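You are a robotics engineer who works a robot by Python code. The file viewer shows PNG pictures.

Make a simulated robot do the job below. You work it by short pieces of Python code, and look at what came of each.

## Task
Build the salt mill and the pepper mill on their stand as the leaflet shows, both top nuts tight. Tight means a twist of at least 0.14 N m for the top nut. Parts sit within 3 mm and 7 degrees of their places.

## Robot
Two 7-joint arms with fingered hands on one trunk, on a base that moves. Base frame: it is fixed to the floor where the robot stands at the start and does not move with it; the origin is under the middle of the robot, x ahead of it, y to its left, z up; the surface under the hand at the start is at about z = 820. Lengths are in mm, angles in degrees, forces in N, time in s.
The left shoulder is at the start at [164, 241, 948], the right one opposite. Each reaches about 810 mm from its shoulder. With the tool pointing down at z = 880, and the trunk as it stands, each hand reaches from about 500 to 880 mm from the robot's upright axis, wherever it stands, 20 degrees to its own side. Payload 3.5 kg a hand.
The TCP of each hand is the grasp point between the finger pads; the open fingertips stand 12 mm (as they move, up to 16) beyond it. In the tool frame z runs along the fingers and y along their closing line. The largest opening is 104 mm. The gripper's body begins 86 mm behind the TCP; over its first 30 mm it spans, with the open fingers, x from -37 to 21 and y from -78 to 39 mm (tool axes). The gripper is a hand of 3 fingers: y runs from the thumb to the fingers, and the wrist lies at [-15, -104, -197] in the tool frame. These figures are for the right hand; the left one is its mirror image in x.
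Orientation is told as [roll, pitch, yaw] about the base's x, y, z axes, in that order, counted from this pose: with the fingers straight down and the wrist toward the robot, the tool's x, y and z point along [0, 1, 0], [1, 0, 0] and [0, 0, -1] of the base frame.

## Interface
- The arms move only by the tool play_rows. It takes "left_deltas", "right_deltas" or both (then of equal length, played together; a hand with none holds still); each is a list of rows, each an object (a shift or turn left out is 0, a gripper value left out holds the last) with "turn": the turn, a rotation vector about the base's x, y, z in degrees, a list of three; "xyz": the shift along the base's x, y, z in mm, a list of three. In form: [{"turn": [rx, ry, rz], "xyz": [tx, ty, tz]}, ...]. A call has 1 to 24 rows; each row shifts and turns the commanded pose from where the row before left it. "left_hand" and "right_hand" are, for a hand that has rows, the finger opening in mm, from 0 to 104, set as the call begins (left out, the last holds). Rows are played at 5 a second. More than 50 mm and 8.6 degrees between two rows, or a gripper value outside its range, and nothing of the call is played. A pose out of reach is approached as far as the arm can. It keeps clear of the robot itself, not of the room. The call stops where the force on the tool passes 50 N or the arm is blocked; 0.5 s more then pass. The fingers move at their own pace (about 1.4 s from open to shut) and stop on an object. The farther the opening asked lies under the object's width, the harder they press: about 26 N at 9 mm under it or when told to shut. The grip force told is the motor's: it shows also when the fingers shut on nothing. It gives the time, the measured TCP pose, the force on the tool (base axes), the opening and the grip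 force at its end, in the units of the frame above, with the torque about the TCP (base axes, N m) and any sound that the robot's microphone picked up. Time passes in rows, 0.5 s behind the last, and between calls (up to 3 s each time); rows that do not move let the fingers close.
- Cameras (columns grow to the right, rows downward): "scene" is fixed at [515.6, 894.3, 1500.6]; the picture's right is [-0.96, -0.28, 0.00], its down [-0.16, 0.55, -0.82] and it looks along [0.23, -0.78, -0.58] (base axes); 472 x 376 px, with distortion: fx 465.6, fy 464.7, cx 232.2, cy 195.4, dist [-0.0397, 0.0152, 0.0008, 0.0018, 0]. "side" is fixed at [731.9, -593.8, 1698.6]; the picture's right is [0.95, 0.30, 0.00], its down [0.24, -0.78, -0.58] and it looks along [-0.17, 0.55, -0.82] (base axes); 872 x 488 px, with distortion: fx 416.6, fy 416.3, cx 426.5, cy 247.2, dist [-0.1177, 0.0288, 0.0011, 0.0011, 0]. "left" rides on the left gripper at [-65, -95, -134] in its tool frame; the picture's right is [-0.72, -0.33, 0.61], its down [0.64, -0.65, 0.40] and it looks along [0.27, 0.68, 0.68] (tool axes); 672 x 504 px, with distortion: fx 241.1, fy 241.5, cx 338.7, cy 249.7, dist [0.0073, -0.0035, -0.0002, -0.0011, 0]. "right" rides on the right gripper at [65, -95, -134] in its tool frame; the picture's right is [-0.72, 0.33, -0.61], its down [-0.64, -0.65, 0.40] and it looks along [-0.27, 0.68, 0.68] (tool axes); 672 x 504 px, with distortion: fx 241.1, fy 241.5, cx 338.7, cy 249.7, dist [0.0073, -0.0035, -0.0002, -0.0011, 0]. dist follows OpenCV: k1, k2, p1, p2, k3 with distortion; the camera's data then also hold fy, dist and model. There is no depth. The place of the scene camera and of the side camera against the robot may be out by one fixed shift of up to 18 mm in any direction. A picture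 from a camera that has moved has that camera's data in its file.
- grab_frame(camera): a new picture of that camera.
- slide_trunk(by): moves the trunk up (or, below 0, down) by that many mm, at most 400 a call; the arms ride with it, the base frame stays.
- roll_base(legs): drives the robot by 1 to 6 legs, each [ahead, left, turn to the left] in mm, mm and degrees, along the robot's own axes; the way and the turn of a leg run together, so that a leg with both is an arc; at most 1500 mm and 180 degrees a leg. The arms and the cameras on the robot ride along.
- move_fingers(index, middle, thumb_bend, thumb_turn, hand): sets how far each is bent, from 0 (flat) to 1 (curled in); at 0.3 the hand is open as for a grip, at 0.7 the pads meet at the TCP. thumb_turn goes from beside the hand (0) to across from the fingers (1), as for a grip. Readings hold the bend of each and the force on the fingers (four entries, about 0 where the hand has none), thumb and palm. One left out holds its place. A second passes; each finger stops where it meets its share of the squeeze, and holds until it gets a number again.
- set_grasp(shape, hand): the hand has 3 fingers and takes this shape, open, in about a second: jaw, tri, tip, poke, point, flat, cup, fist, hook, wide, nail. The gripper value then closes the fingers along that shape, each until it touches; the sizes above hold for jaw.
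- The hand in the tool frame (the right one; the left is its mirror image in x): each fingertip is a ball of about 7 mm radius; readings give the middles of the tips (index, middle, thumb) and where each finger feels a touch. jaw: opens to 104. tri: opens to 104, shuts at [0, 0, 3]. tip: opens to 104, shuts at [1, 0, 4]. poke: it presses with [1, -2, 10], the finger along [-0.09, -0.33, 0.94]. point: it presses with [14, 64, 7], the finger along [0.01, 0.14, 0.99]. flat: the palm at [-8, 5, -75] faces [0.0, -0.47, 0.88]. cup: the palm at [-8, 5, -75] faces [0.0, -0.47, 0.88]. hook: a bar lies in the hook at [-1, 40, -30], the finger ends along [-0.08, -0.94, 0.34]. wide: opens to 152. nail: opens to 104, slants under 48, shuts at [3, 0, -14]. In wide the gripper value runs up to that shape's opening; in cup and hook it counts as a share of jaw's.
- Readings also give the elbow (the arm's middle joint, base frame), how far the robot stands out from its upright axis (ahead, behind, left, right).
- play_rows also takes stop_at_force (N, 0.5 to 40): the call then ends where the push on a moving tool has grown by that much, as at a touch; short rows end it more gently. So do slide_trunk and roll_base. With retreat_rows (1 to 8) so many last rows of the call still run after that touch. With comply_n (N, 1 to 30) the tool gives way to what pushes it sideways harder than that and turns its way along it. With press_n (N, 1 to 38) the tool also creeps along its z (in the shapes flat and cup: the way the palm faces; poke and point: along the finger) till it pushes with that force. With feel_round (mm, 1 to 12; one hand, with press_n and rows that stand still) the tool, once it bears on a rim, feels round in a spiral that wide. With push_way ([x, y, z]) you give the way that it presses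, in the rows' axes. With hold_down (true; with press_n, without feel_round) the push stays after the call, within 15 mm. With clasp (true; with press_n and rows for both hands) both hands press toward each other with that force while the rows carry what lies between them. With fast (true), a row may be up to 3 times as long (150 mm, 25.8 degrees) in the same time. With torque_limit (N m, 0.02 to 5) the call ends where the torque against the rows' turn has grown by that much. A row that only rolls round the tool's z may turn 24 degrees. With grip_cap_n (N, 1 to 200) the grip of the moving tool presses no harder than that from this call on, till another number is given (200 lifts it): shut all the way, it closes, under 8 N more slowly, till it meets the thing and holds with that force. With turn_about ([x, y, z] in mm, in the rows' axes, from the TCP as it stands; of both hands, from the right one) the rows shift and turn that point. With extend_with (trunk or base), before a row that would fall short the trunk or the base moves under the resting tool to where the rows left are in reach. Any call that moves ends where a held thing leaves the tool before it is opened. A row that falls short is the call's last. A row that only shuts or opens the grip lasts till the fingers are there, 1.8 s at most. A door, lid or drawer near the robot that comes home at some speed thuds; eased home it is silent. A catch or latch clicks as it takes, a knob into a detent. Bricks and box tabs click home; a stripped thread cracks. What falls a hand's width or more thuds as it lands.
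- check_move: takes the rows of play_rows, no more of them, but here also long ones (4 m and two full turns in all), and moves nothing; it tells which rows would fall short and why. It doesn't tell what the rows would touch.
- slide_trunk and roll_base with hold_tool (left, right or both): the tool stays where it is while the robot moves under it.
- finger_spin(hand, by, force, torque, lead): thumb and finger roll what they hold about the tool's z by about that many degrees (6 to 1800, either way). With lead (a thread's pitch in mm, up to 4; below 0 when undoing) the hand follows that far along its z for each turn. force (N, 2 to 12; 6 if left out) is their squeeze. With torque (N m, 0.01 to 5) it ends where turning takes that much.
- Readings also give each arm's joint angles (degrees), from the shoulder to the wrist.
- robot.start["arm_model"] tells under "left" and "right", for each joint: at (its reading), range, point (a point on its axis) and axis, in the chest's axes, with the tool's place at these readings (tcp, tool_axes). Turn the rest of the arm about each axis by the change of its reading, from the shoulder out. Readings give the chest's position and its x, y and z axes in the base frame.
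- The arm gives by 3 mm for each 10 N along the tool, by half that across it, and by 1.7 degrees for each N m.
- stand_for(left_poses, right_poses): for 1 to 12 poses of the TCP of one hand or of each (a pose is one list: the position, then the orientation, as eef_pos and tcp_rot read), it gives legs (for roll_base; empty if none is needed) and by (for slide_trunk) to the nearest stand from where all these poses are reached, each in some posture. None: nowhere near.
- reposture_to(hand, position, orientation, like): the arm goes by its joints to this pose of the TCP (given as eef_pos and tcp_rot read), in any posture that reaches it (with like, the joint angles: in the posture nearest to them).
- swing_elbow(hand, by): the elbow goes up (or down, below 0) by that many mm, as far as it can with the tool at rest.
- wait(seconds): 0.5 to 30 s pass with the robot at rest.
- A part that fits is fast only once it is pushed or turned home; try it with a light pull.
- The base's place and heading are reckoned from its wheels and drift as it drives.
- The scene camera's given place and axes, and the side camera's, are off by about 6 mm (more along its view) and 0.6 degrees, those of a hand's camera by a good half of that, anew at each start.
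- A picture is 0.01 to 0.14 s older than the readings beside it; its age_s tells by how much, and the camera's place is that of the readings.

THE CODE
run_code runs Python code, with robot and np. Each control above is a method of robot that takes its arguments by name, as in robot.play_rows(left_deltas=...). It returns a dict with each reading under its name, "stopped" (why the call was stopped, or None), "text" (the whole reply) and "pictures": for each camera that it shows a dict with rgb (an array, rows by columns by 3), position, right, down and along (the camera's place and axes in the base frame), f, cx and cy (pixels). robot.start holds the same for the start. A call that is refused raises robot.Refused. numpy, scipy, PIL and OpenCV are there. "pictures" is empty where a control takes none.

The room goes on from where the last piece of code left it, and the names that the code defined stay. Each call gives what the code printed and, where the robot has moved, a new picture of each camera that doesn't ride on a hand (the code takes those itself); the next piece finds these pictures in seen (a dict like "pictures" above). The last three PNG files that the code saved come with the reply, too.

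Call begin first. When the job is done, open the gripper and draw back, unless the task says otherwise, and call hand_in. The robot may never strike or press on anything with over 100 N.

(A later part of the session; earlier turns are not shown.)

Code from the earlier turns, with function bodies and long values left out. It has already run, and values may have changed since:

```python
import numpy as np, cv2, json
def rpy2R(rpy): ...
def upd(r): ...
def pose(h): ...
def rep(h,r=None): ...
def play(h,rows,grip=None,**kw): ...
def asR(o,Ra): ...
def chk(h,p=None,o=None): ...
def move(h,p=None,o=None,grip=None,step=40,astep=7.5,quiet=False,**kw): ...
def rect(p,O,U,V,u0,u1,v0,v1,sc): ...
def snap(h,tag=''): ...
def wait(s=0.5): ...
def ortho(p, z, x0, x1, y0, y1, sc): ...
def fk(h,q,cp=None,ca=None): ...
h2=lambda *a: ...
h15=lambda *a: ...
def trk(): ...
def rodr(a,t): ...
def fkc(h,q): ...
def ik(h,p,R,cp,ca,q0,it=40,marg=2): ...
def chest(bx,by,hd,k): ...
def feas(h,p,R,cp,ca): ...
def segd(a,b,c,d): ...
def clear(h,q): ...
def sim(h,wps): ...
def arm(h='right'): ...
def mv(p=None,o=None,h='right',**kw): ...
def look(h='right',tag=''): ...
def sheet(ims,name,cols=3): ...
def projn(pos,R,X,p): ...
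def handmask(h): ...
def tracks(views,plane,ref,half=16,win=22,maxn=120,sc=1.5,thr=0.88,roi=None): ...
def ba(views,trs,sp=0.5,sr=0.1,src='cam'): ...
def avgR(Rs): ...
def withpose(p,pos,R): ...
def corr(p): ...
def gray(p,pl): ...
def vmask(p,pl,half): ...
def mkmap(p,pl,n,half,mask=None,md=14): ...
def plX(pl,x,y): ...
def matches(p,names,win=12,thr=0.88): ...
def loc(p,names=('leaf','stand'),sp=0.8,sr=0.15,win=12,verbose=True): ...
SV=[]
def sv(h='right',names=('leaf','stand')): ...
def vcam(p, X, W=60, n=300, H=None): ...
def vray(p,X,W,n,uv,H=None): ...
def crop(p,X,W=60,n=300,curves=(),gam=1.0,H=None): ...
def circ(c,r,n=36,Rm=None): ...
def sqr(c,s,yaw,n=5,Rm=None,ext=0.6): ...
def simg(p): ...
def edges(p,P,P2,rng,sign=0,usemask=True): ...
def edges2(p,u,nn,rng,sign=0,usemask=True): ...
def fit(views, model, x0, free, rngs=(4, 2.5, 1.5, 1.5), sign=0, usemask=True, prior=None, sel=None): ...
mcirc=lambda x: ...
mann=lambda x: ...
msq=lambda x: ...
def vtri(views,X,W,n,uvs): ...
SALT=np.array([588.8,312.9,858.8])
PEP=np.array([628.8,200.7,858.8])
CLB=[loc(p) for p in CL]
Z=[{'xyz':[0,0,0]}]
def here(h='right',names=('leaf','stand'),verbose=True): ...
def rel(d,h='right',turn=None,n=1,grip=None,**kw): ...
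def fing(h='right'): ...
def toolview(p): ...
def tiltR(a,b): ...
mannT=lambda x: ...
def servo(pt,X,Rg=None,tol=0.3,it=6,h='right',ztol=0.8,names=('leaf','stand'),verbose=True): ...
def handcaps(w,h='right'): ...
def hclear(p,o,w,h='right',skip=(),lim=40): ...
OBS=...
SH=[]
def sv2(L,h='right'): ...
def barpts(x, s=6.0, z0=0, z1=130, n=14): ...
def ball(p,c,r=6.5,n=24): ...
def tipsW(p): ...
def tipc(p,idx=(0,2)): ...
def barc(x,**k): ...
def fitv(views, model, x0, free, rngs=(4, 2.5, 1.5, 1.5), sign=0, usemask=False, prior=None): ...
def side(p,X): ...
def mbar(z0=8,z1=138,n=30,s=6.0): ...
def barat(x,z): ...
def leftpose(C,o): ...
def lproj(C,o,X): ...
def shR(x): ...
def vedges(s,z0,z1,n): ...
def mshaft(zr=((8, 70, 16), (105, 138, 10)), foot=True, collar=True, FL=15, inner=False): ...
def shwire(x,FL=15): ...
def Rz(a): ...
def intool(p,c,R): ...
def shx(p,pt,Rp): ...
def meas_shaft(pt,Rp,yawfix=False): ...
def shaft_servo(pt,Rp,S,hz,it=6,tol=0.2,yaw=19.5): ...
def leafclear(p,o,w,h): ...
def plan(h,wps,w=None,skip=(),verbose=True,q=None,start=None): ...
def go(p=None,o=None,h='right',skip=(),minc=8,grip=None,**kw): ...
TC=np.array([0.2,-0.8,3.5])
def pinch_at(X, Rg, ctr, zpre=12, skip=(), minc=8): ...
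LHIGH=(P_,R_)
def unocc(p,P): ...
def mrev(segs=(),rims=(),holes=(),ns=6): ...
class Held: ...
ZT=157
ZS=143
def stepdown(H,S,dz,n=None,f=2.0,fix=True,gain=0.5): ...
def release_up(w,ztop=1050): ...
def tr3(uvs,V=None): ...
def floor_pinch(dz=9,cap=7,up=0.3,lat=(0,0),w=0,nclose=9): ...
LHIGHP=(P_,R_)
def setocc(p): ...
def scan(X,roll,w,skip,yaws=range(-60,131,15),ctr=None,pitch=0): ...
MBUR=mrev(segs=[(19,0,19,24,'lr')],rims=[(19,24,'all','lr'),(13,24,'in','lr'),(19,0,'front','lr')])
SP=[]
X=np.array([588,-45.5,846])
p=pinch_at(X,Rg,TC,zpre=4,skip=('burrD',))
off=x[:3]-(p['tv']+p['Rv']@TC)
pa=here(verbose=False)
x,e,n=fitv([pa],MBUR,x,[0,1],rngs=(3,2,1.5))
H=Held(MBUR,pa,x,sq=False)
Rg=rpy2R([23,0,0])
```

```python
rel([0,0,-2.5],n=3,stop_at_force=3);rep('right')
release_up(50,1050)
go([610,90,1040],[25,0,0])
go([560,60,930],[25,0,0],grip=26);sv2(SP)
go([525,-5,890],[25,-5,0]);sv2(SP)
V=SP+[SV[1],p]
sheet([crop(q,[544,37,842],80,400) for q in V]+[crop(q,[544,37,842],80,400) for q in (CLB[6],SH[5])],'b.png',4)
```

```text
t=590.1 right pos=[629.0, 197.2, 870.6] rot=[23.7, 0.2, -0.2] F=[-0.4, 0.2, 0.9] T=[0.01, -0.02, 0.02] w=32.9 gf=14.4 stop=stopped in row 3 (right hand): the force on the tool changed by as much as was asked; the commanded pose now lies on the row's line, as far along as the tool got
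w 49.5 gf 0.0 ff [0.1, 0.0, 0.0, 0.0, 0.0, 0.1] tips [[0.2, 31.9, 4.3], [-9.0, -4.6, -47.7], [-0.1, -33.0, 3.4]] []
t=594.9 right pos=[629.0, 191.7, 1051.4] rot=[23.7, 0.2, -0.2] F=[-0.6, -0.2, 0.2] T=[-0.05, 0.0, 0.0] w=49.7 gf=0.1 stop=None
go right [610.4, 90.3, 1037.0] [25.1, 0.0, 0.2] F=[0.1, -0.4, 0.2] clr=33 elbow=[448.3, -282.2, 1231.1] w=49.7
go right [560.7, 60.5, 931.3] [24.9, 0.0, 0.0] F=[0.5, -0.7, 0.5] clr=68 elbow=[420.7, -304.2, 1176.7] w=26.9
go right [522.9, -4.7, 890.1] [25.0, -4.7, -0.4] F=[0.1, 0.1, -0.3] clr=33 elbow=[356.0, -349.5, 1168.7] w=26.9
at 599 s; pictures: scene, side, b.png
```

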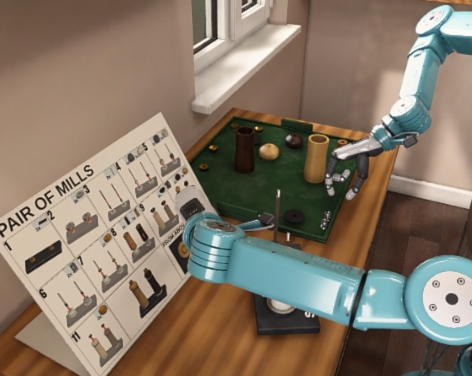

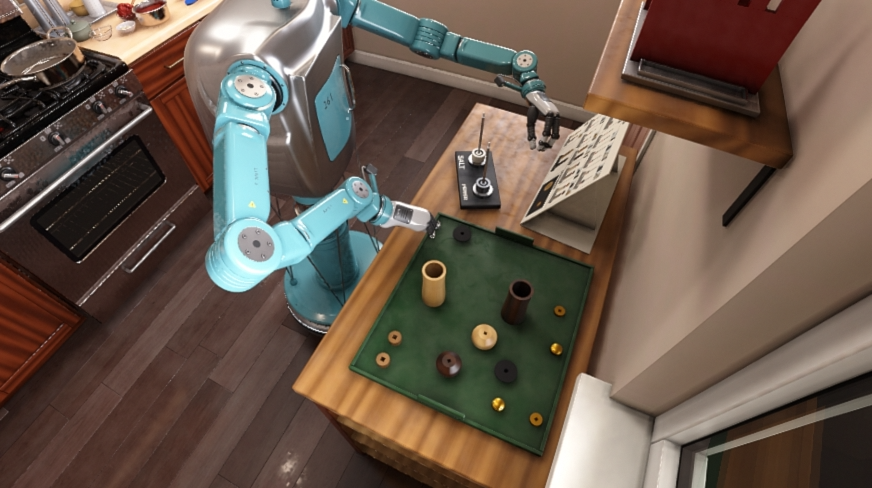

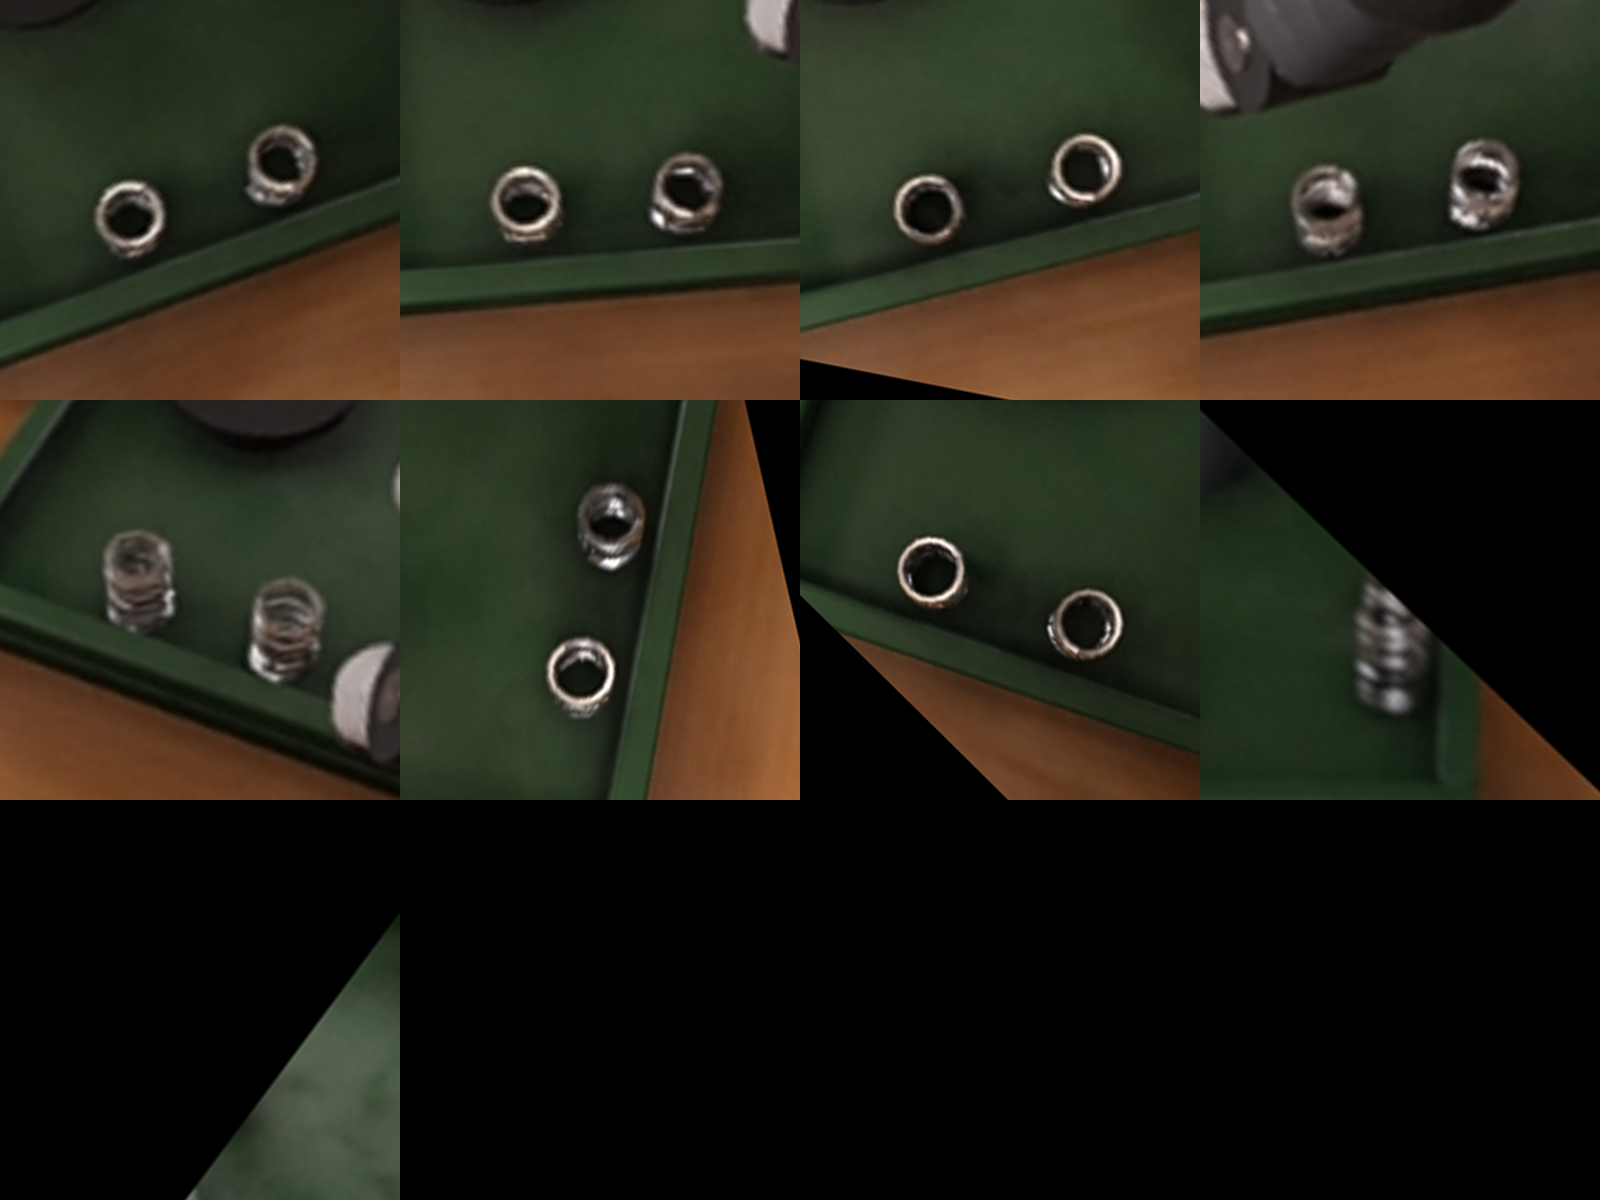

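```python
c_=[544,37,842]
s1,e=vtri(V,c_,80,400,[(130,215),(126,200),(128,208),(126,195),(137,160),(181,271),(131,170)]);print(s1,np.round(e,1))
s2,e=vtri(V,c_,80,400,[(282,158),(288,185),(286,168),(285,172),(288,209),(211,117),(289,223)]);print(s2,np.round(e,1))
mline=lambda x:(np.c_[x[0]+x[2]*np.linspace(-40,40,20),37+np.linspace(-40,40,20),np.full(20,x[1])],np.c_[x[0]+x[2]*np.linspace(-40,40,20)+.1,37+np.linspace(-40,40,20),np.full(20,x[1])])
xr,e,n=fit(V,mline,[531,838,0.116],range(3),rngs=(4,3,2,1.5),sign=-1);print(xr,e,n)
sheet([crop(q,c_,80,400,[mline(xr)[0],circ(s1,6.7,16),circ(s2,6.7,16),np.vstack([circ(np.r_[s1[:2],829],6.7,16),circ(np.r_[s2[:2],829],6.7,16)])]) for q in V],'b.png',4)
```

```text
[546.85  51.28 846.14] [0.3 0.9 0.6 0.8 0.3 0.9 0.3]
[543.24  19.43 846.01] [0.5 0.7 0.5 0.2 0.7 1.3 0.6]
[535.22 836.61   0.11] 0.3346688996801871 131
at 599 s; pictures: b.png
```

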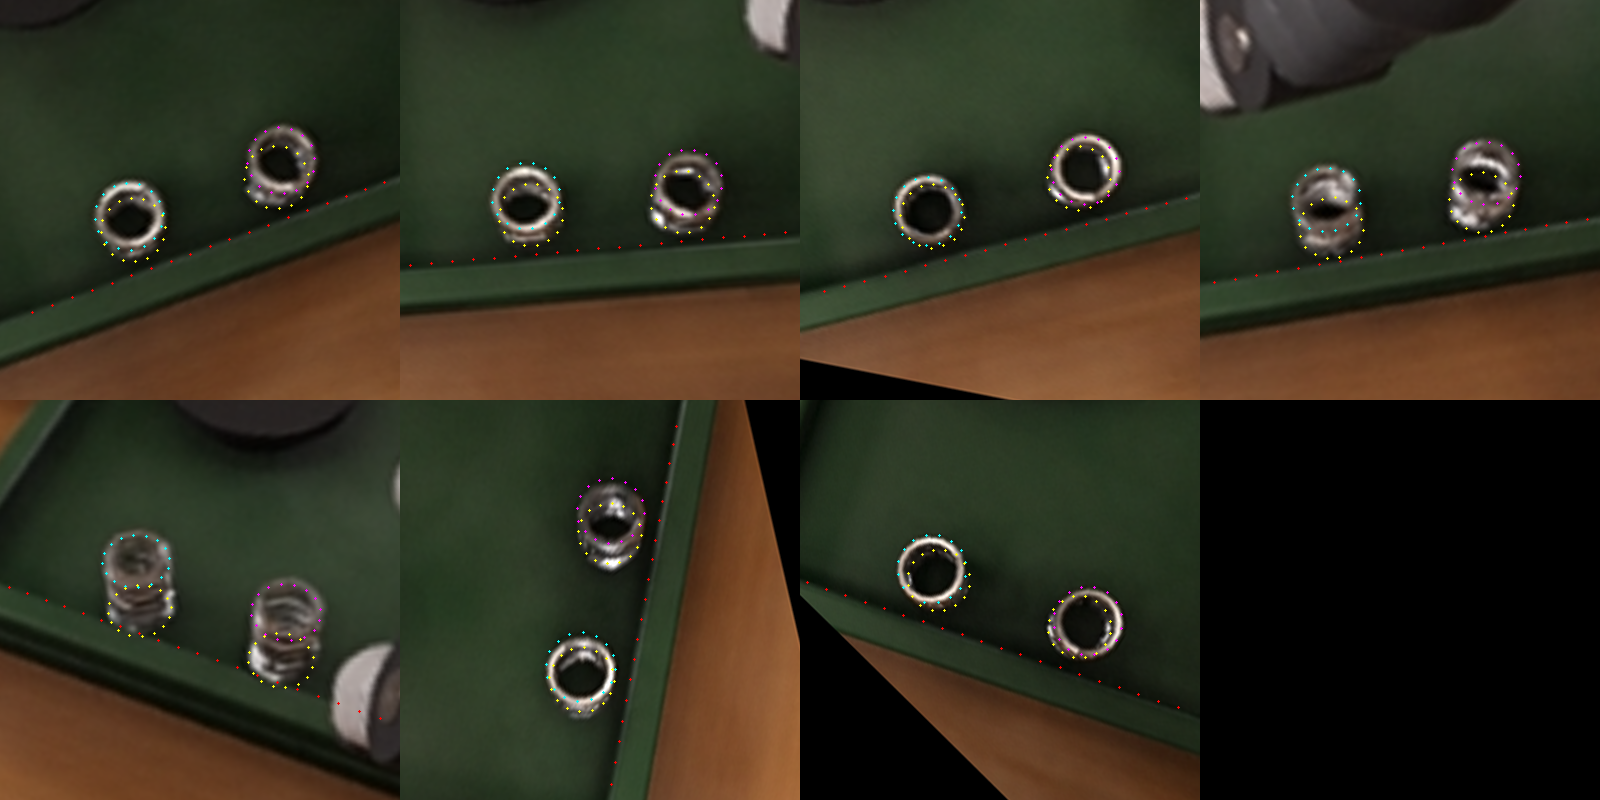

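```python
OBS.update({'spr1':(547,51.3,847,7),'spr2':(543,19.4,847,7)})
go([530,10,910],[25,0,-10])
upd(robot.set_grasp(shape='nail',hand='right'));play('right',Z*12,26);play('right',Z*3);fing()
NC=np.array([2.0,-1.0,-14.4])
Rg=rpy2R([25,0,-18]);X=np.array([543.2,19.4,845])
print(hclear(X-Rg@NC,Rg,45))
go(X+[0,0,25]-Rg@NC,Rg,skip=('spr2',))
p=here(verbose=False)
MSPR=mrev(segs=[(6.7,0,6.7,18,'lr')],rims=[(6.7,17.3,'all','r'),(6.7,0,'front','l'),(6.7,18,'back','l')])
sheet([p['rgb'],crop(p,X+[0,0,10],80,504,[circ(s2,6.7,16),tipc(p)],gam=.8)],'a.png',2)
```

```text
go right [531.6, 9.5, 910.1] [25.1, -0.3, -10.0] F=[-0.6, 0.9, 0.3] clr=40 elbow=[382.9, -331.5, 1167.3] w=26.9
w 26.5 gf 0.0 ff [0.0, 0.0, 0.0, 0.0, 0.0, 0.0] tips [[1.7, 19.7, -12.8], [-9.0, -3.9, -47.0], [2.4, -20.4, -17.2]] []
{'lid1': (10, 0), 'spr1': (17, 4), 'spr2': (11, 4)}
go right [544.6, 23.6, 856.2] [25.1, 0.2, -18.2] F=[-0.4, -0.3, 0.3] clr=12 elbow=[406.3, -300.2, 1128.1] w=26.5
at 607 s; pictures: scene, side, a.png
```

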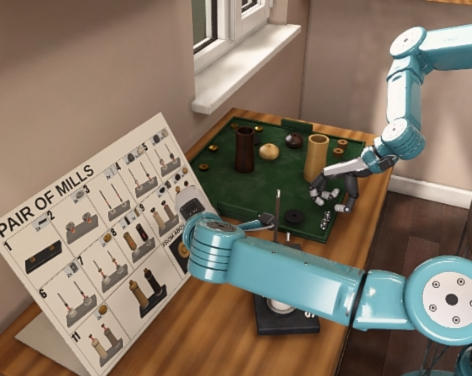

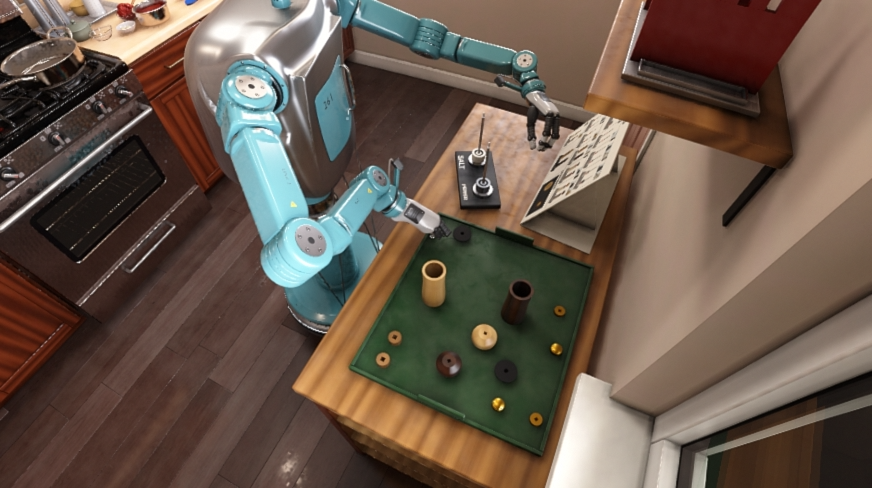

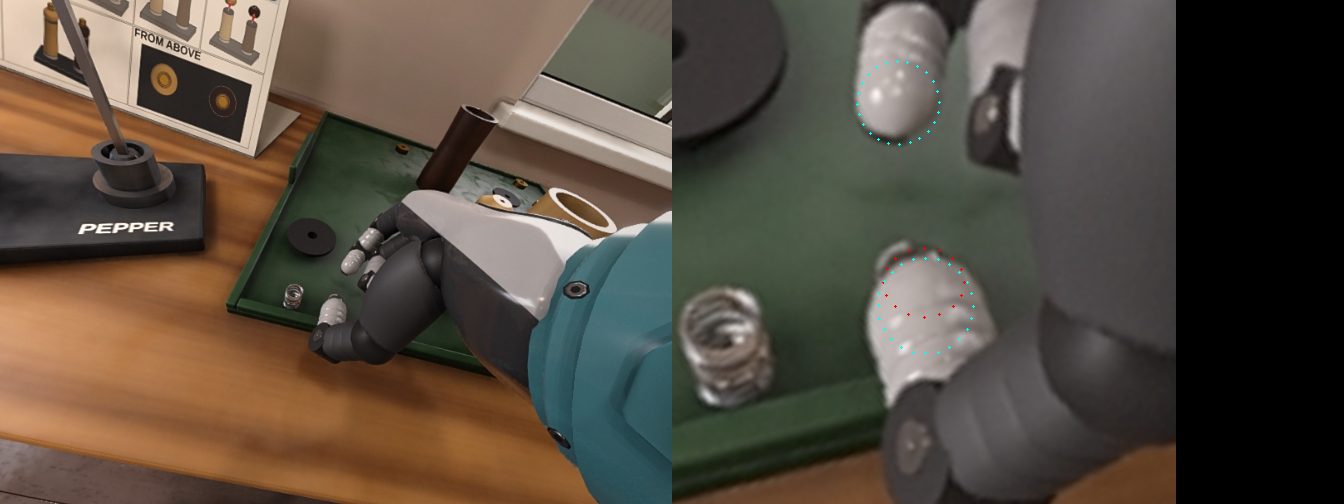

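```python
rel([0.4,1.0,-19],n=5,stop_at_force=2);rep('right')
p=here();setocc(p)
x,e,n=fitv([p],MSPR,np.r_[s2[:2],829,0,0,0],[0,1],rngs=(3,2,1.5));off=x[:3]-(p['tv']+p['Rv']@NC);print(x,e,n,'off',off)
sheet([p['rgb'],crop(p,X,60,504,[MSPR(x,p,x)[0],tipc(p)],gam=.8)],'a.png',2)
```

```text
t=608.3 right pos=[545.3, 22.9, 836.0] rot=[25.1, 0.1, -18.0] F=[-0.3, -1.0, -0.1] T=[0.0, 0.03, -0.01] w=26.5 gf=0.1 stop=None
loc {'leaf': (23, 0.06), 'stand': (8, 0.05)} tcp [545.82  25.47 836.68] rpy [ 25.02   0.16 -17.98] d [1.05 1.97 0.63]
[543.47  20.95 829.     0.     0.     0.  ] 0.32 26 off [ -0.11  -0.74 -21.58]
at 609 s; pictures: scene, side, a.png
```

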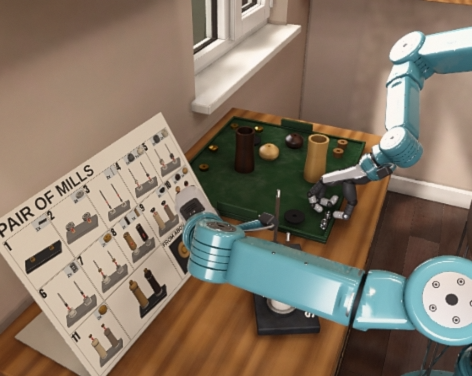

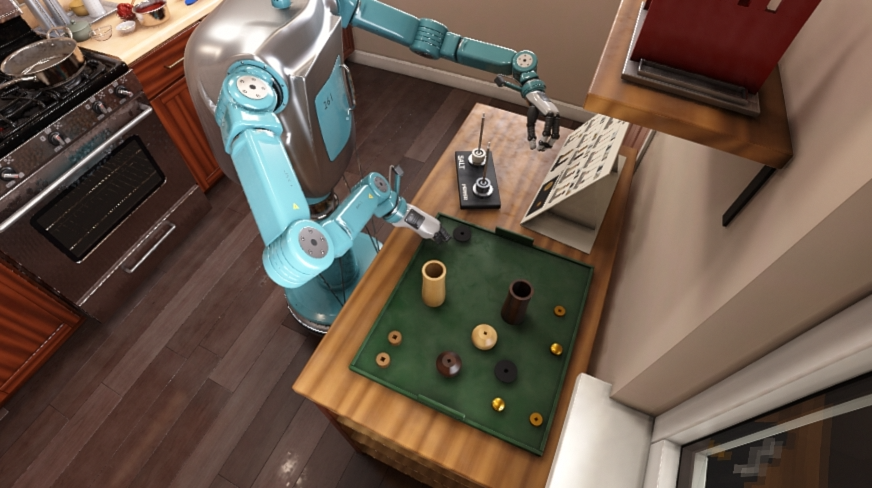

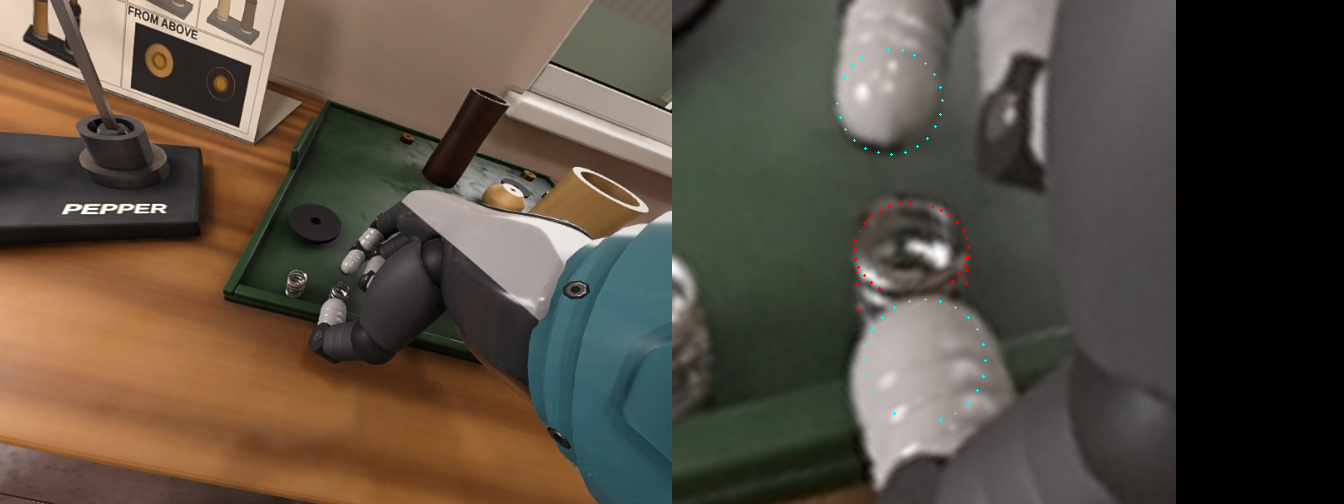

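```python
ctr=(p['Rv']@NC).tolist()
rel([0,-0.5,0],turn=Rz(-18)@[0,-3,0],turn_about=ctr)
rel([0,0,-11],n=8,stop_at_force=2);rep('right');fing()
rel([0,0,0.8])
play('right',Z*10,0,grip_cap_n=5);rep('right');fing()
pa=here(verbose=False)
rel([0,0,20],n=5);fing();pb=here(verbose=False)
sheet([crop(q,q['tv']+q['Rv']@NC,50,450,gam=.8) for q in (pa,pb)],'a.png',3)
```

```text
t=611.3 right pos=[544.6, 23.8, 830.9] rot=[25.2, -2.8, -18.0] F=[0.2, 0.0, 1.3] T=[0.02, 0.01, 0.03] w=25.8 gf=0.0 stop=stopped in row 7 (right hand): the force on the tool changed by as much as was asked; the commanded pose now lies on the row's line, as far along as the tool got
w 25.8 gf 0.0 ff [0.1, 0.0, 0.0, 0.0, 1.1, 0.1] tips [[1.7, 19.7, -12.8], [-9.0, -3.9, -47.0], [2.4, -20.7, -15.1]] ['right_touch: [-, -, [-1.1, -18.9, -7.3]]']
t=614.8 right pos=[547.3, 24.3, 832.1] rot=[25.2, -2.8, -18.0] F=[-0.1, 0.3, -0.5] T=[0.03, 0.02, 0.01] w=7.8 gf=4.7 stop=None
w 7.8 gf 4.7 ff [5.0, 0.1, 0.0, 0.0, 5.1, 0.1] tips [[3.9, 10.3, -13.0], [-8.4, -2.6, -57.0], [3.1, -14.5, -14.6]] ['right_touch: [[0.6, 4.7, -12.2], -, [0.9, -7.7, -12.2]]']
w 7.8 gf 5.0 ff [5.0, 0.0, 0.0, 0.0, 5.1, 0.0] tips [[3.9, 10.3, -13.0], [-8.4, -2.6, -57.0], [3.1, -14.5, -14.6]] ['right_touch: [[1.5, 5.4, -11.9], -, [1.1, -7.9, -12.5]]']
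at 617 s; pictures: scene, side, a.png
```

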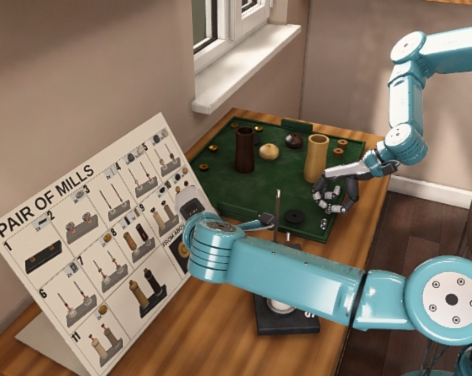

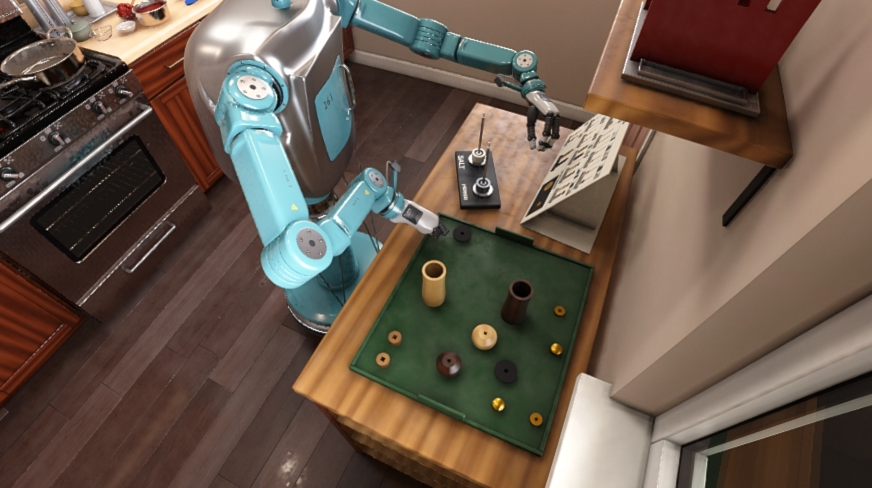

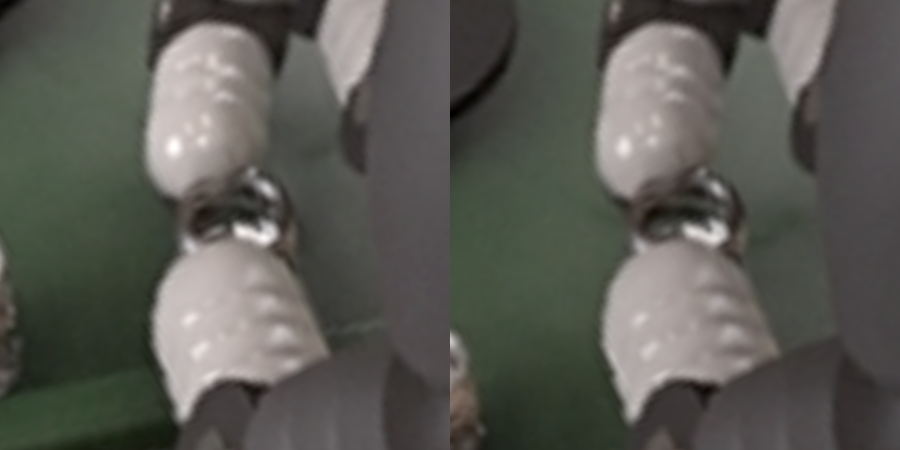

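```python
del OBS['spr2']
go([550,40,930],None,step=15);go(LHIGH[0],LHIGH[1],h='left')
go([570,130,1050],[25,-3,-10],step=20)
Rg=rpy2R([25,-3,-5]);go(SALT+[0,0,ZT+38]-Rg@NC,Rg,step=20);fing()
p=here();pl=here('left')
sheet([crop(q,SALT+[0,0,185],70,600,gam=.8) for q in (p,pl)],'a.png',2)
```

```text
go right [549.6, 39.1, 930.1] [25.2, -2.8, -18.0] F=[0.1, 0.0, 0.6] clr=12 elbow=[420.1, -295.1, 1145.9] w=7.8
go left [702.4, 360.2, 971.9] [-29.9, -25.1, -27.9] F=[-0.5, -0.4, 1.2] clr=57 elbow=[331.2, 550.7, 1080.8] w=10.3
go right [568.6, 129.8, 1049.3] [24.7, -2.9, -9.9] F=[-0.1, 0.1, 1.3] clr=72 elbow=[485.2, -219.0, 1197.0] w=8.1
go right [590.3, 318.2, 1039.6] [25.1, -3.4, -5.1] F=[-0.4, -0.3, -0.1] clr=8 elbow=[508.7, -43.2, 1193.8] w=8.0
w 8.0 gf 4.9 ff [4.6, 0.0, 0.0, 0.0, 4.8, 0.0] tips [[3.9, 10.3, -13.0], [-8.4, -2.6, -57.0], [3.1, -14.5, -14.6]] ['right_touch: [[0.7, 4.9, -12.2], -, [1.0, -8.0, -13.4]]']
loc {'leaf': (16, 0.06), 'stand': (20, 0.04)} tcp [ 591.1   317.02 1040.87] rpy [25.06 -3.43 -5.13] d [ 0.32 -0.6  -0.72]
loc {'leaf': (49, 0.1), 'stand': (9, 0.06)} tcp [701.16 358.68 971.91] rpy [-29.73 -24.98 -28.11] d [ 0.39 -1.5  -0.05]
at 625 s; pictures: scene, side, a.png
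```

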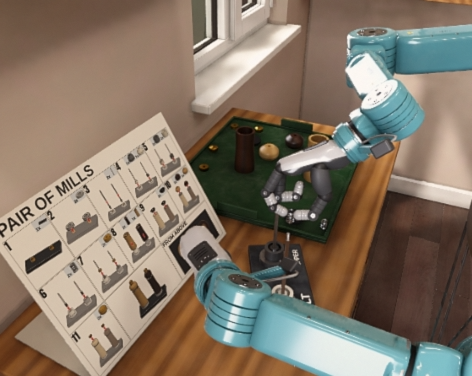

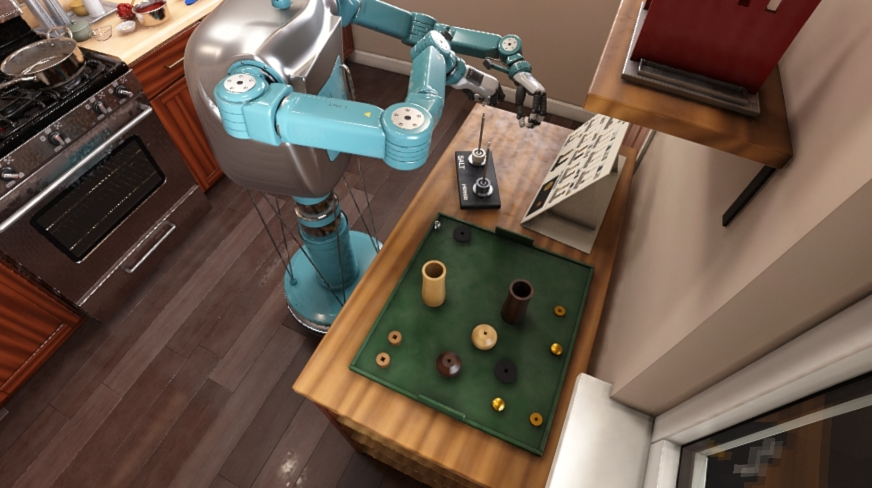

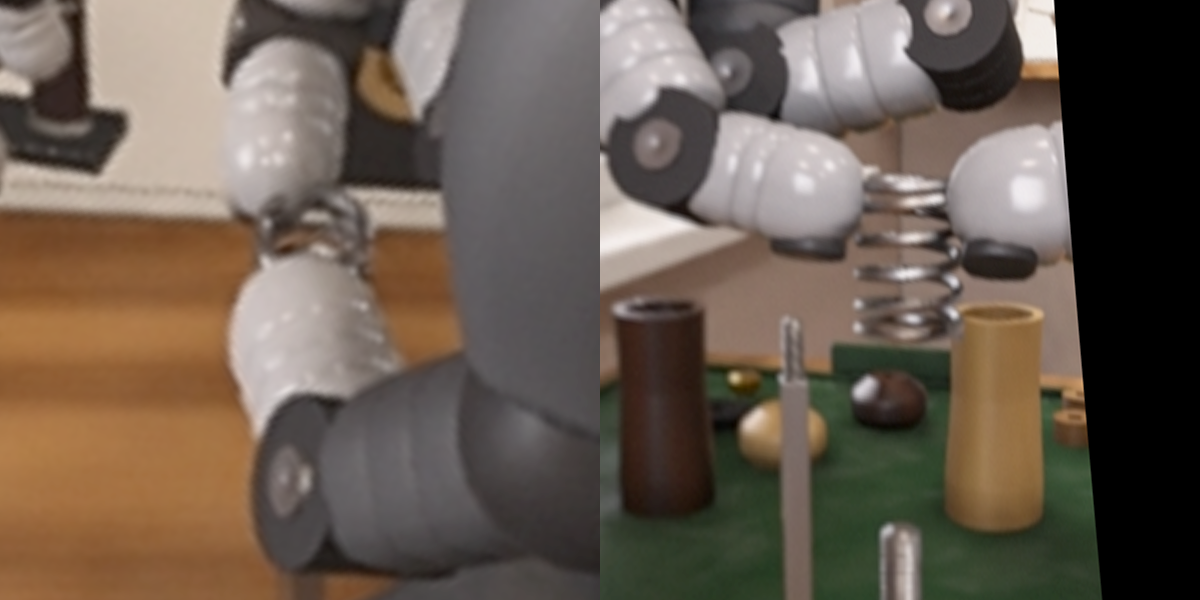

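```python
c0,e=vtri([p,pl],SALT+[0,0,185],70,600,[(314,232),(306,180)]);print(c0,e)
x=np.r_[c0-[0,0,18],0,0,0];H=Held(MSPR,p,x,sq=False);print(H.pt)
Rg=Rz(8)@p['Rv']
p=servo(H.pt,SALT+[0,0,ZT+3],Rg,tol=0.4,it=4);H.pred()
sheet([crop(q,SALT+[0,0,ZT+8],44,480,cv,gam=.8) for q in (H.p,H.pl) for cv in ([],[circ(H.x[:3],6.7,16),circ(H.x[:3]+[0,0,18],6.7,16)])],'a.png',4)
print(hclear(p['tv']-[0,0,130],p['Rv'],20))
```

```text
[ 588.03  311.51 1057.45] [0.33523464911373013, 0.3352346491138112]
[-5.75 -2.64 -1.3 ]
  servo 0 err [  0.71   1.6  -20.51] rot [ 0.01 -0.01  8.02]
  servo 1 err [ 0.29 -0.84  0.79] rot [-0.26 -0.12  0.06]
  servo 2 err [0.11 0.11 0.91] rot [-0.22 -0.08  0.05]
  servo 3 err [-1.04 -0.19 -0.52] rot [-0.26 -0.15  0.06]
  servo 4 err [ 0.04  0.13 -0.3 ] rot [-0.26 -0.13  0.04]
{'salt': (1, 4)}
at 630 s; pictures: scene, side, a.png
```

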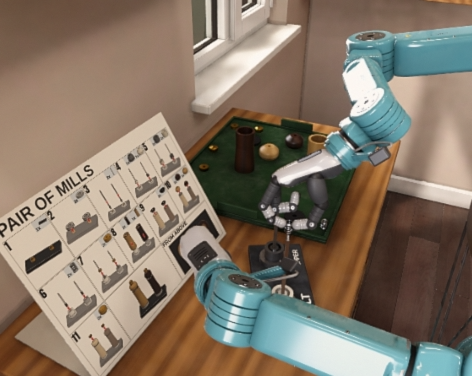

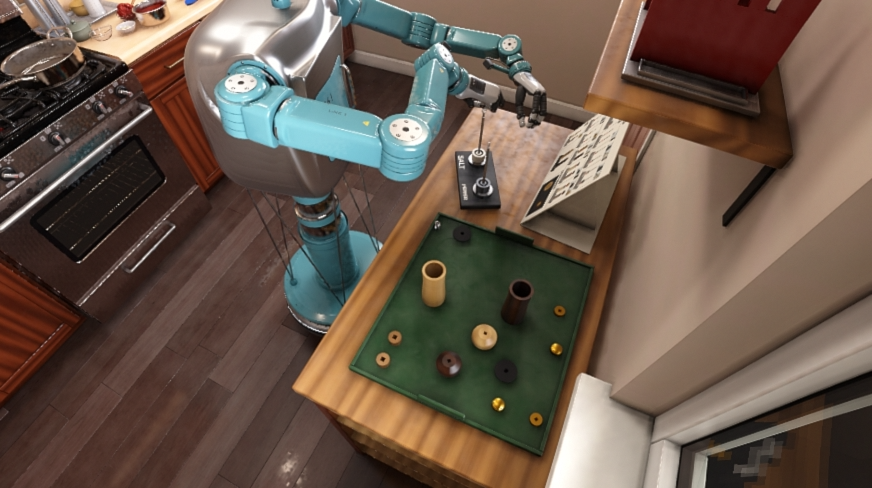

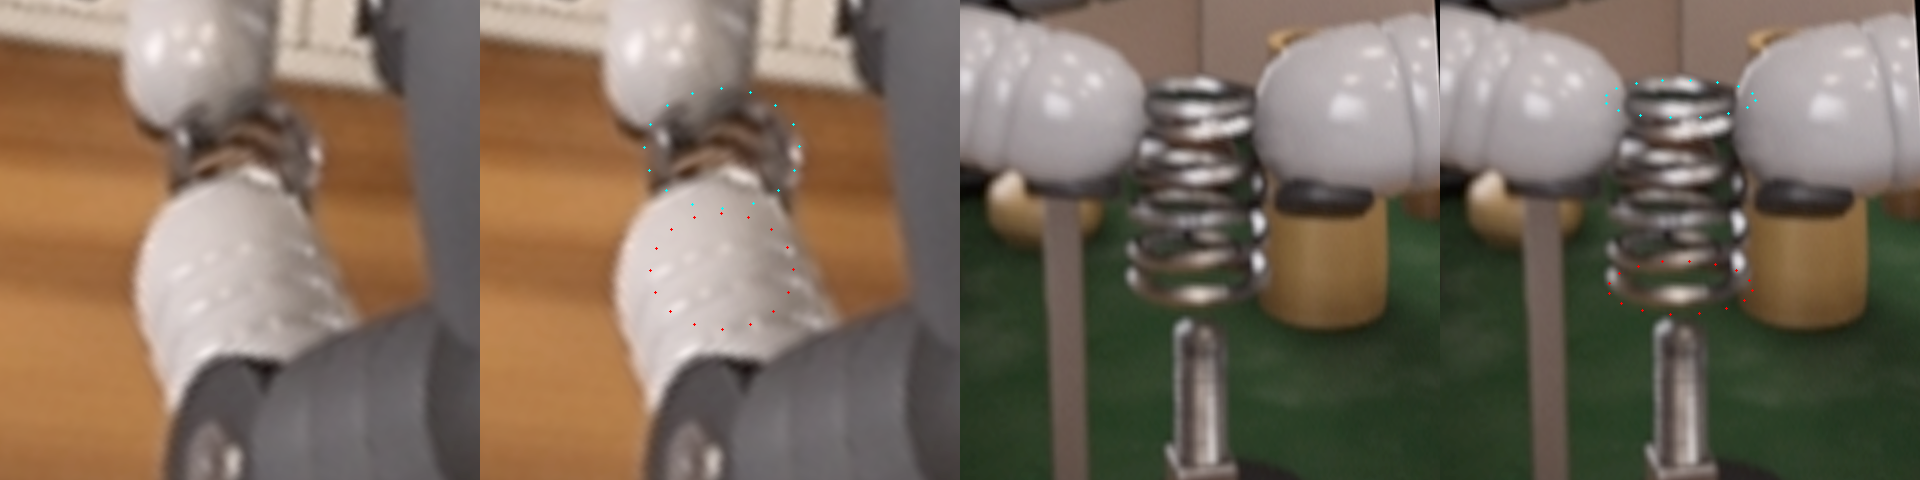

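```python
import inspect
p=here();q=loc(snap('left'))
B=p['tv']+p['Rv']@H.pt
print('spring bottom rel salt',B-SALT)
T=SALT+[0,0,ZT]
sheet([crop(p,T,60,450),crop(q,T,60,450),cv2.resize(p['rgb'],(600,450)),cv2.resize(q['rgb'],(600,450))],'a.png',2)
```

```text
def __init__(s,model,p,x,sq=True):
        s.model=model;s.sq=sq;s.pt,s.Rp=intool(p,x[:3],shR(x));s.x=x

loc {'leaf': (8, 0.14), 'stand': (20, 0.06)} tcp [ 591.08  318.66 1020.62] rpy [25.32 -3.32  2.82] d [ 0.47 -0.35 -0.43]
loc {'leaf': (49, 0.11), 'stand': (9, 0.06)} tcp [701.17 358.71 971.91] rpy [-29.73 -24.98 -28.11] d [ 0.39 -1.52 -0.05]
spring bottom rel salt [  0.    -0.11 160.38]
at 631 s; pictures: scene, side, a.png
```

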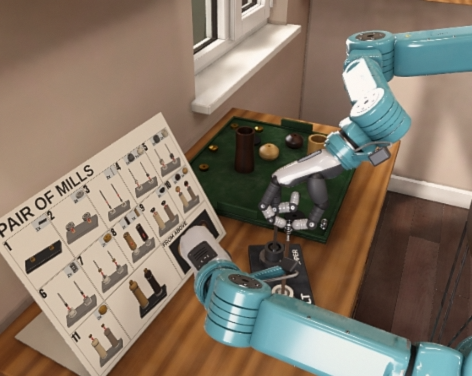

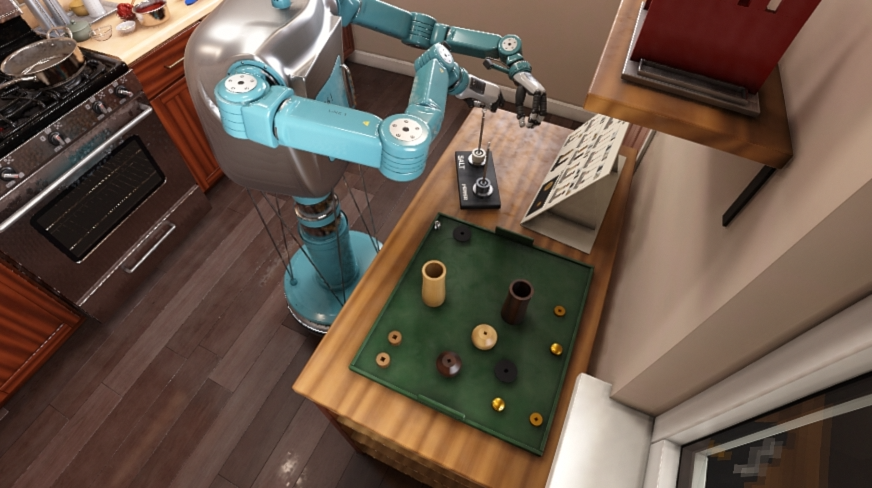

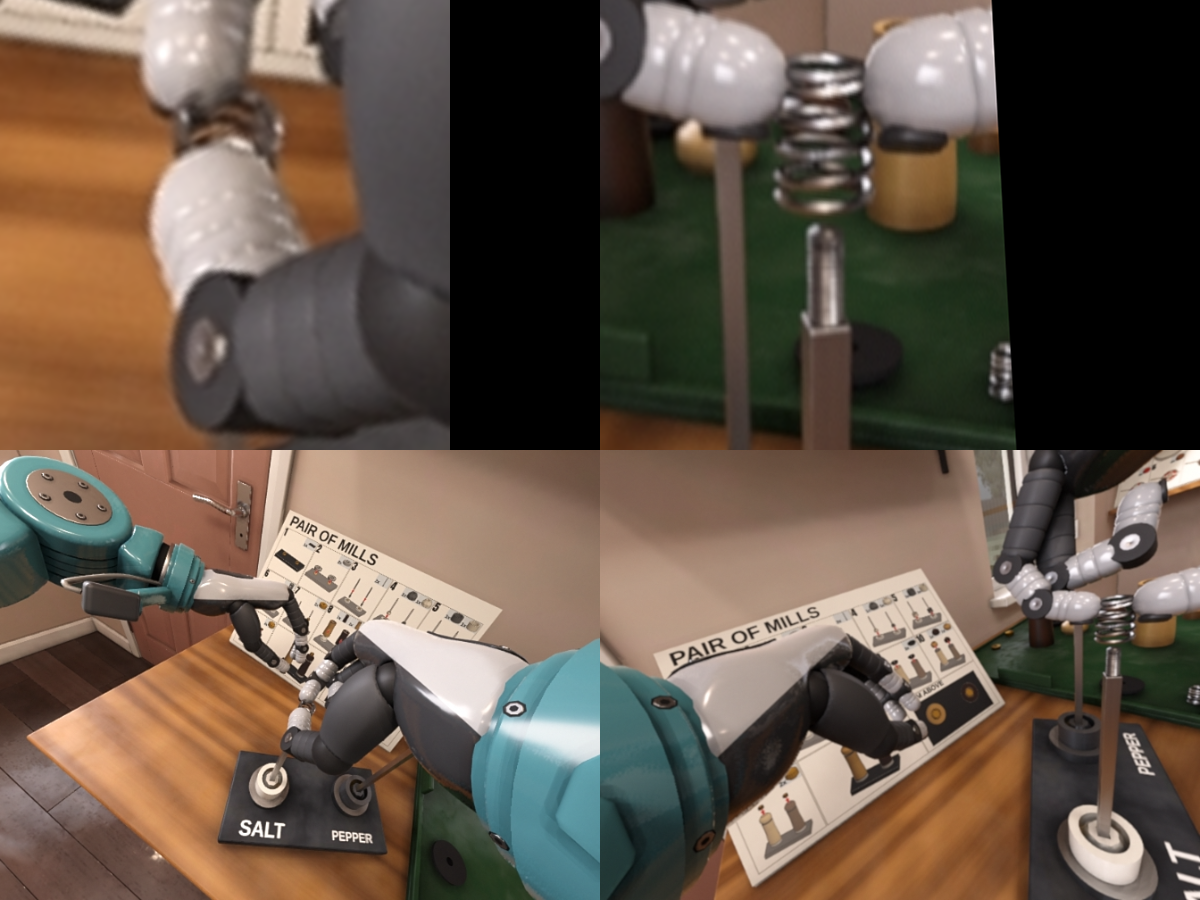

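```python
def sd2(S,dz,f=2.0,n=None,gain=0.5):
    p=here(verbose=False);B=p['tv']+p['Rv']@H.pt;e=(S[:2]-B[:2])*gain
    r=rel([e[0],e[1],-dz],n=n or int(max(1,dz//2)),stop_at_force=f)
    p=here(verbose=False);q=loc(snap('left'),verbose=False);B=p['tv']+p['Rv']@H.pt
    print('B-S',B-S,'F',r['right_force'],'gf',r['right_gripper_force'],'w',r['right_grip_width'],r['stopped'])
    return p,q,B,r
ims=[]
for dz in (8,7,6):
    p,q,B,r=sd2(SALT,dz)
    ims.append(crop(q,SALT+[0,0,ZS+8],50,400))
    if r['stopped']:break
sheet(ims,'a.png',3)
```

```text
B-S [ -0.13   0.11 152.75] F [0.6, -0.3, 0.5] gf 5.8 w 8.0 None
B-S [  0.2    0.02 145.96] F [0.1, -0.5, 0.3] gf 4.7 w 8.0 None
B-S [  0.1   -0.03 139.88] F [0.2, -0.3, -0.1] gf 5.1 w 8.0 None
at 637 s; pictures: scene, side, a.png
```

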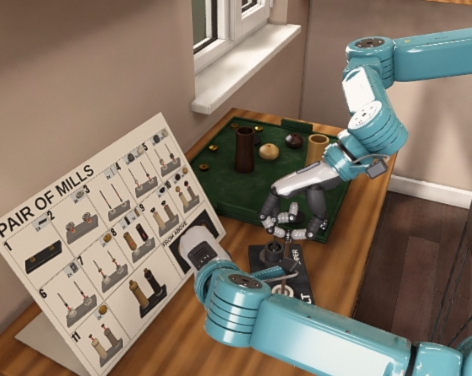

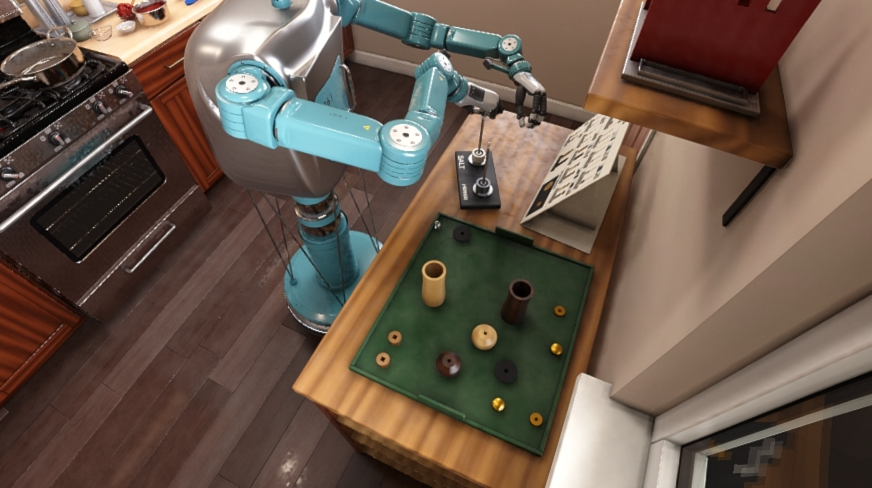

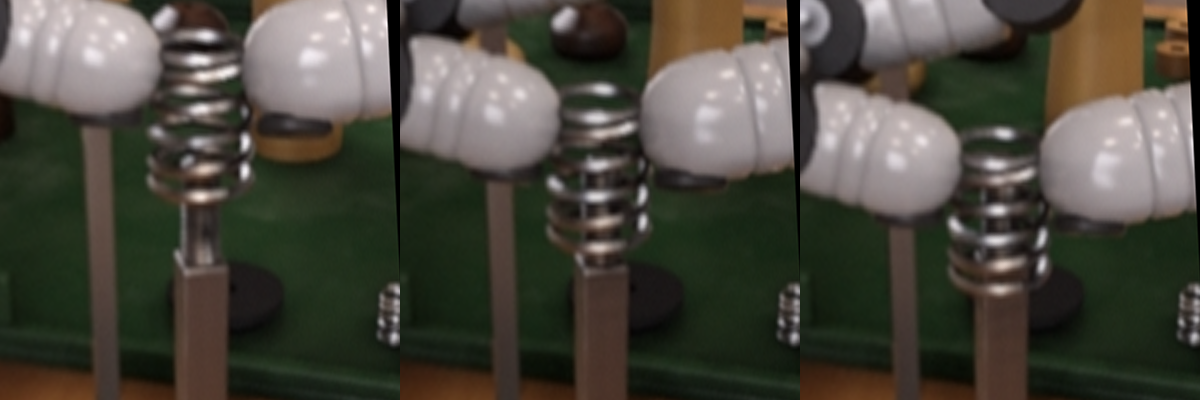

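```python
ims=[]
for dz in (10,10,20,25,25,20):
    p,q,B,r=sd2(SALT,dz,f=2.5,n=max(4,dz//4))
    ims.append(crop(q,B+[0,0,8],60,400))
    if r['stopped']:break
sheet(ims,'a.png',3)
```

```text
B-S [  0.37  -0.   129.66] F [-0.4, -0.4, 0.4] gf 5.3 w 8.0 None
B-S [ -0.16  -0.15 119.95] F [-0.3, 0.8, -0.7] gf 5.4 w 8.0 None
B-S [ 0.   -0.08 99.43] F [-0.6, 0.2, 0.1] gf 5.0 w 8.0 None
B-S [-0.08  0.58 75.07] F [0.1, -0.4, 0.0] gf 4.3 w 8.0 None
B-S [ 0.08  0.38 50.42] F [0.1, 1.1, 0.2] gf 4.9 w 8.0 None
B-S [ 0.28  0.49 30.12] F [0.3, 0.5, -0.1] gf 5.2 w 8.0 None
at 652 s; pictures: scene, side, a.png
```

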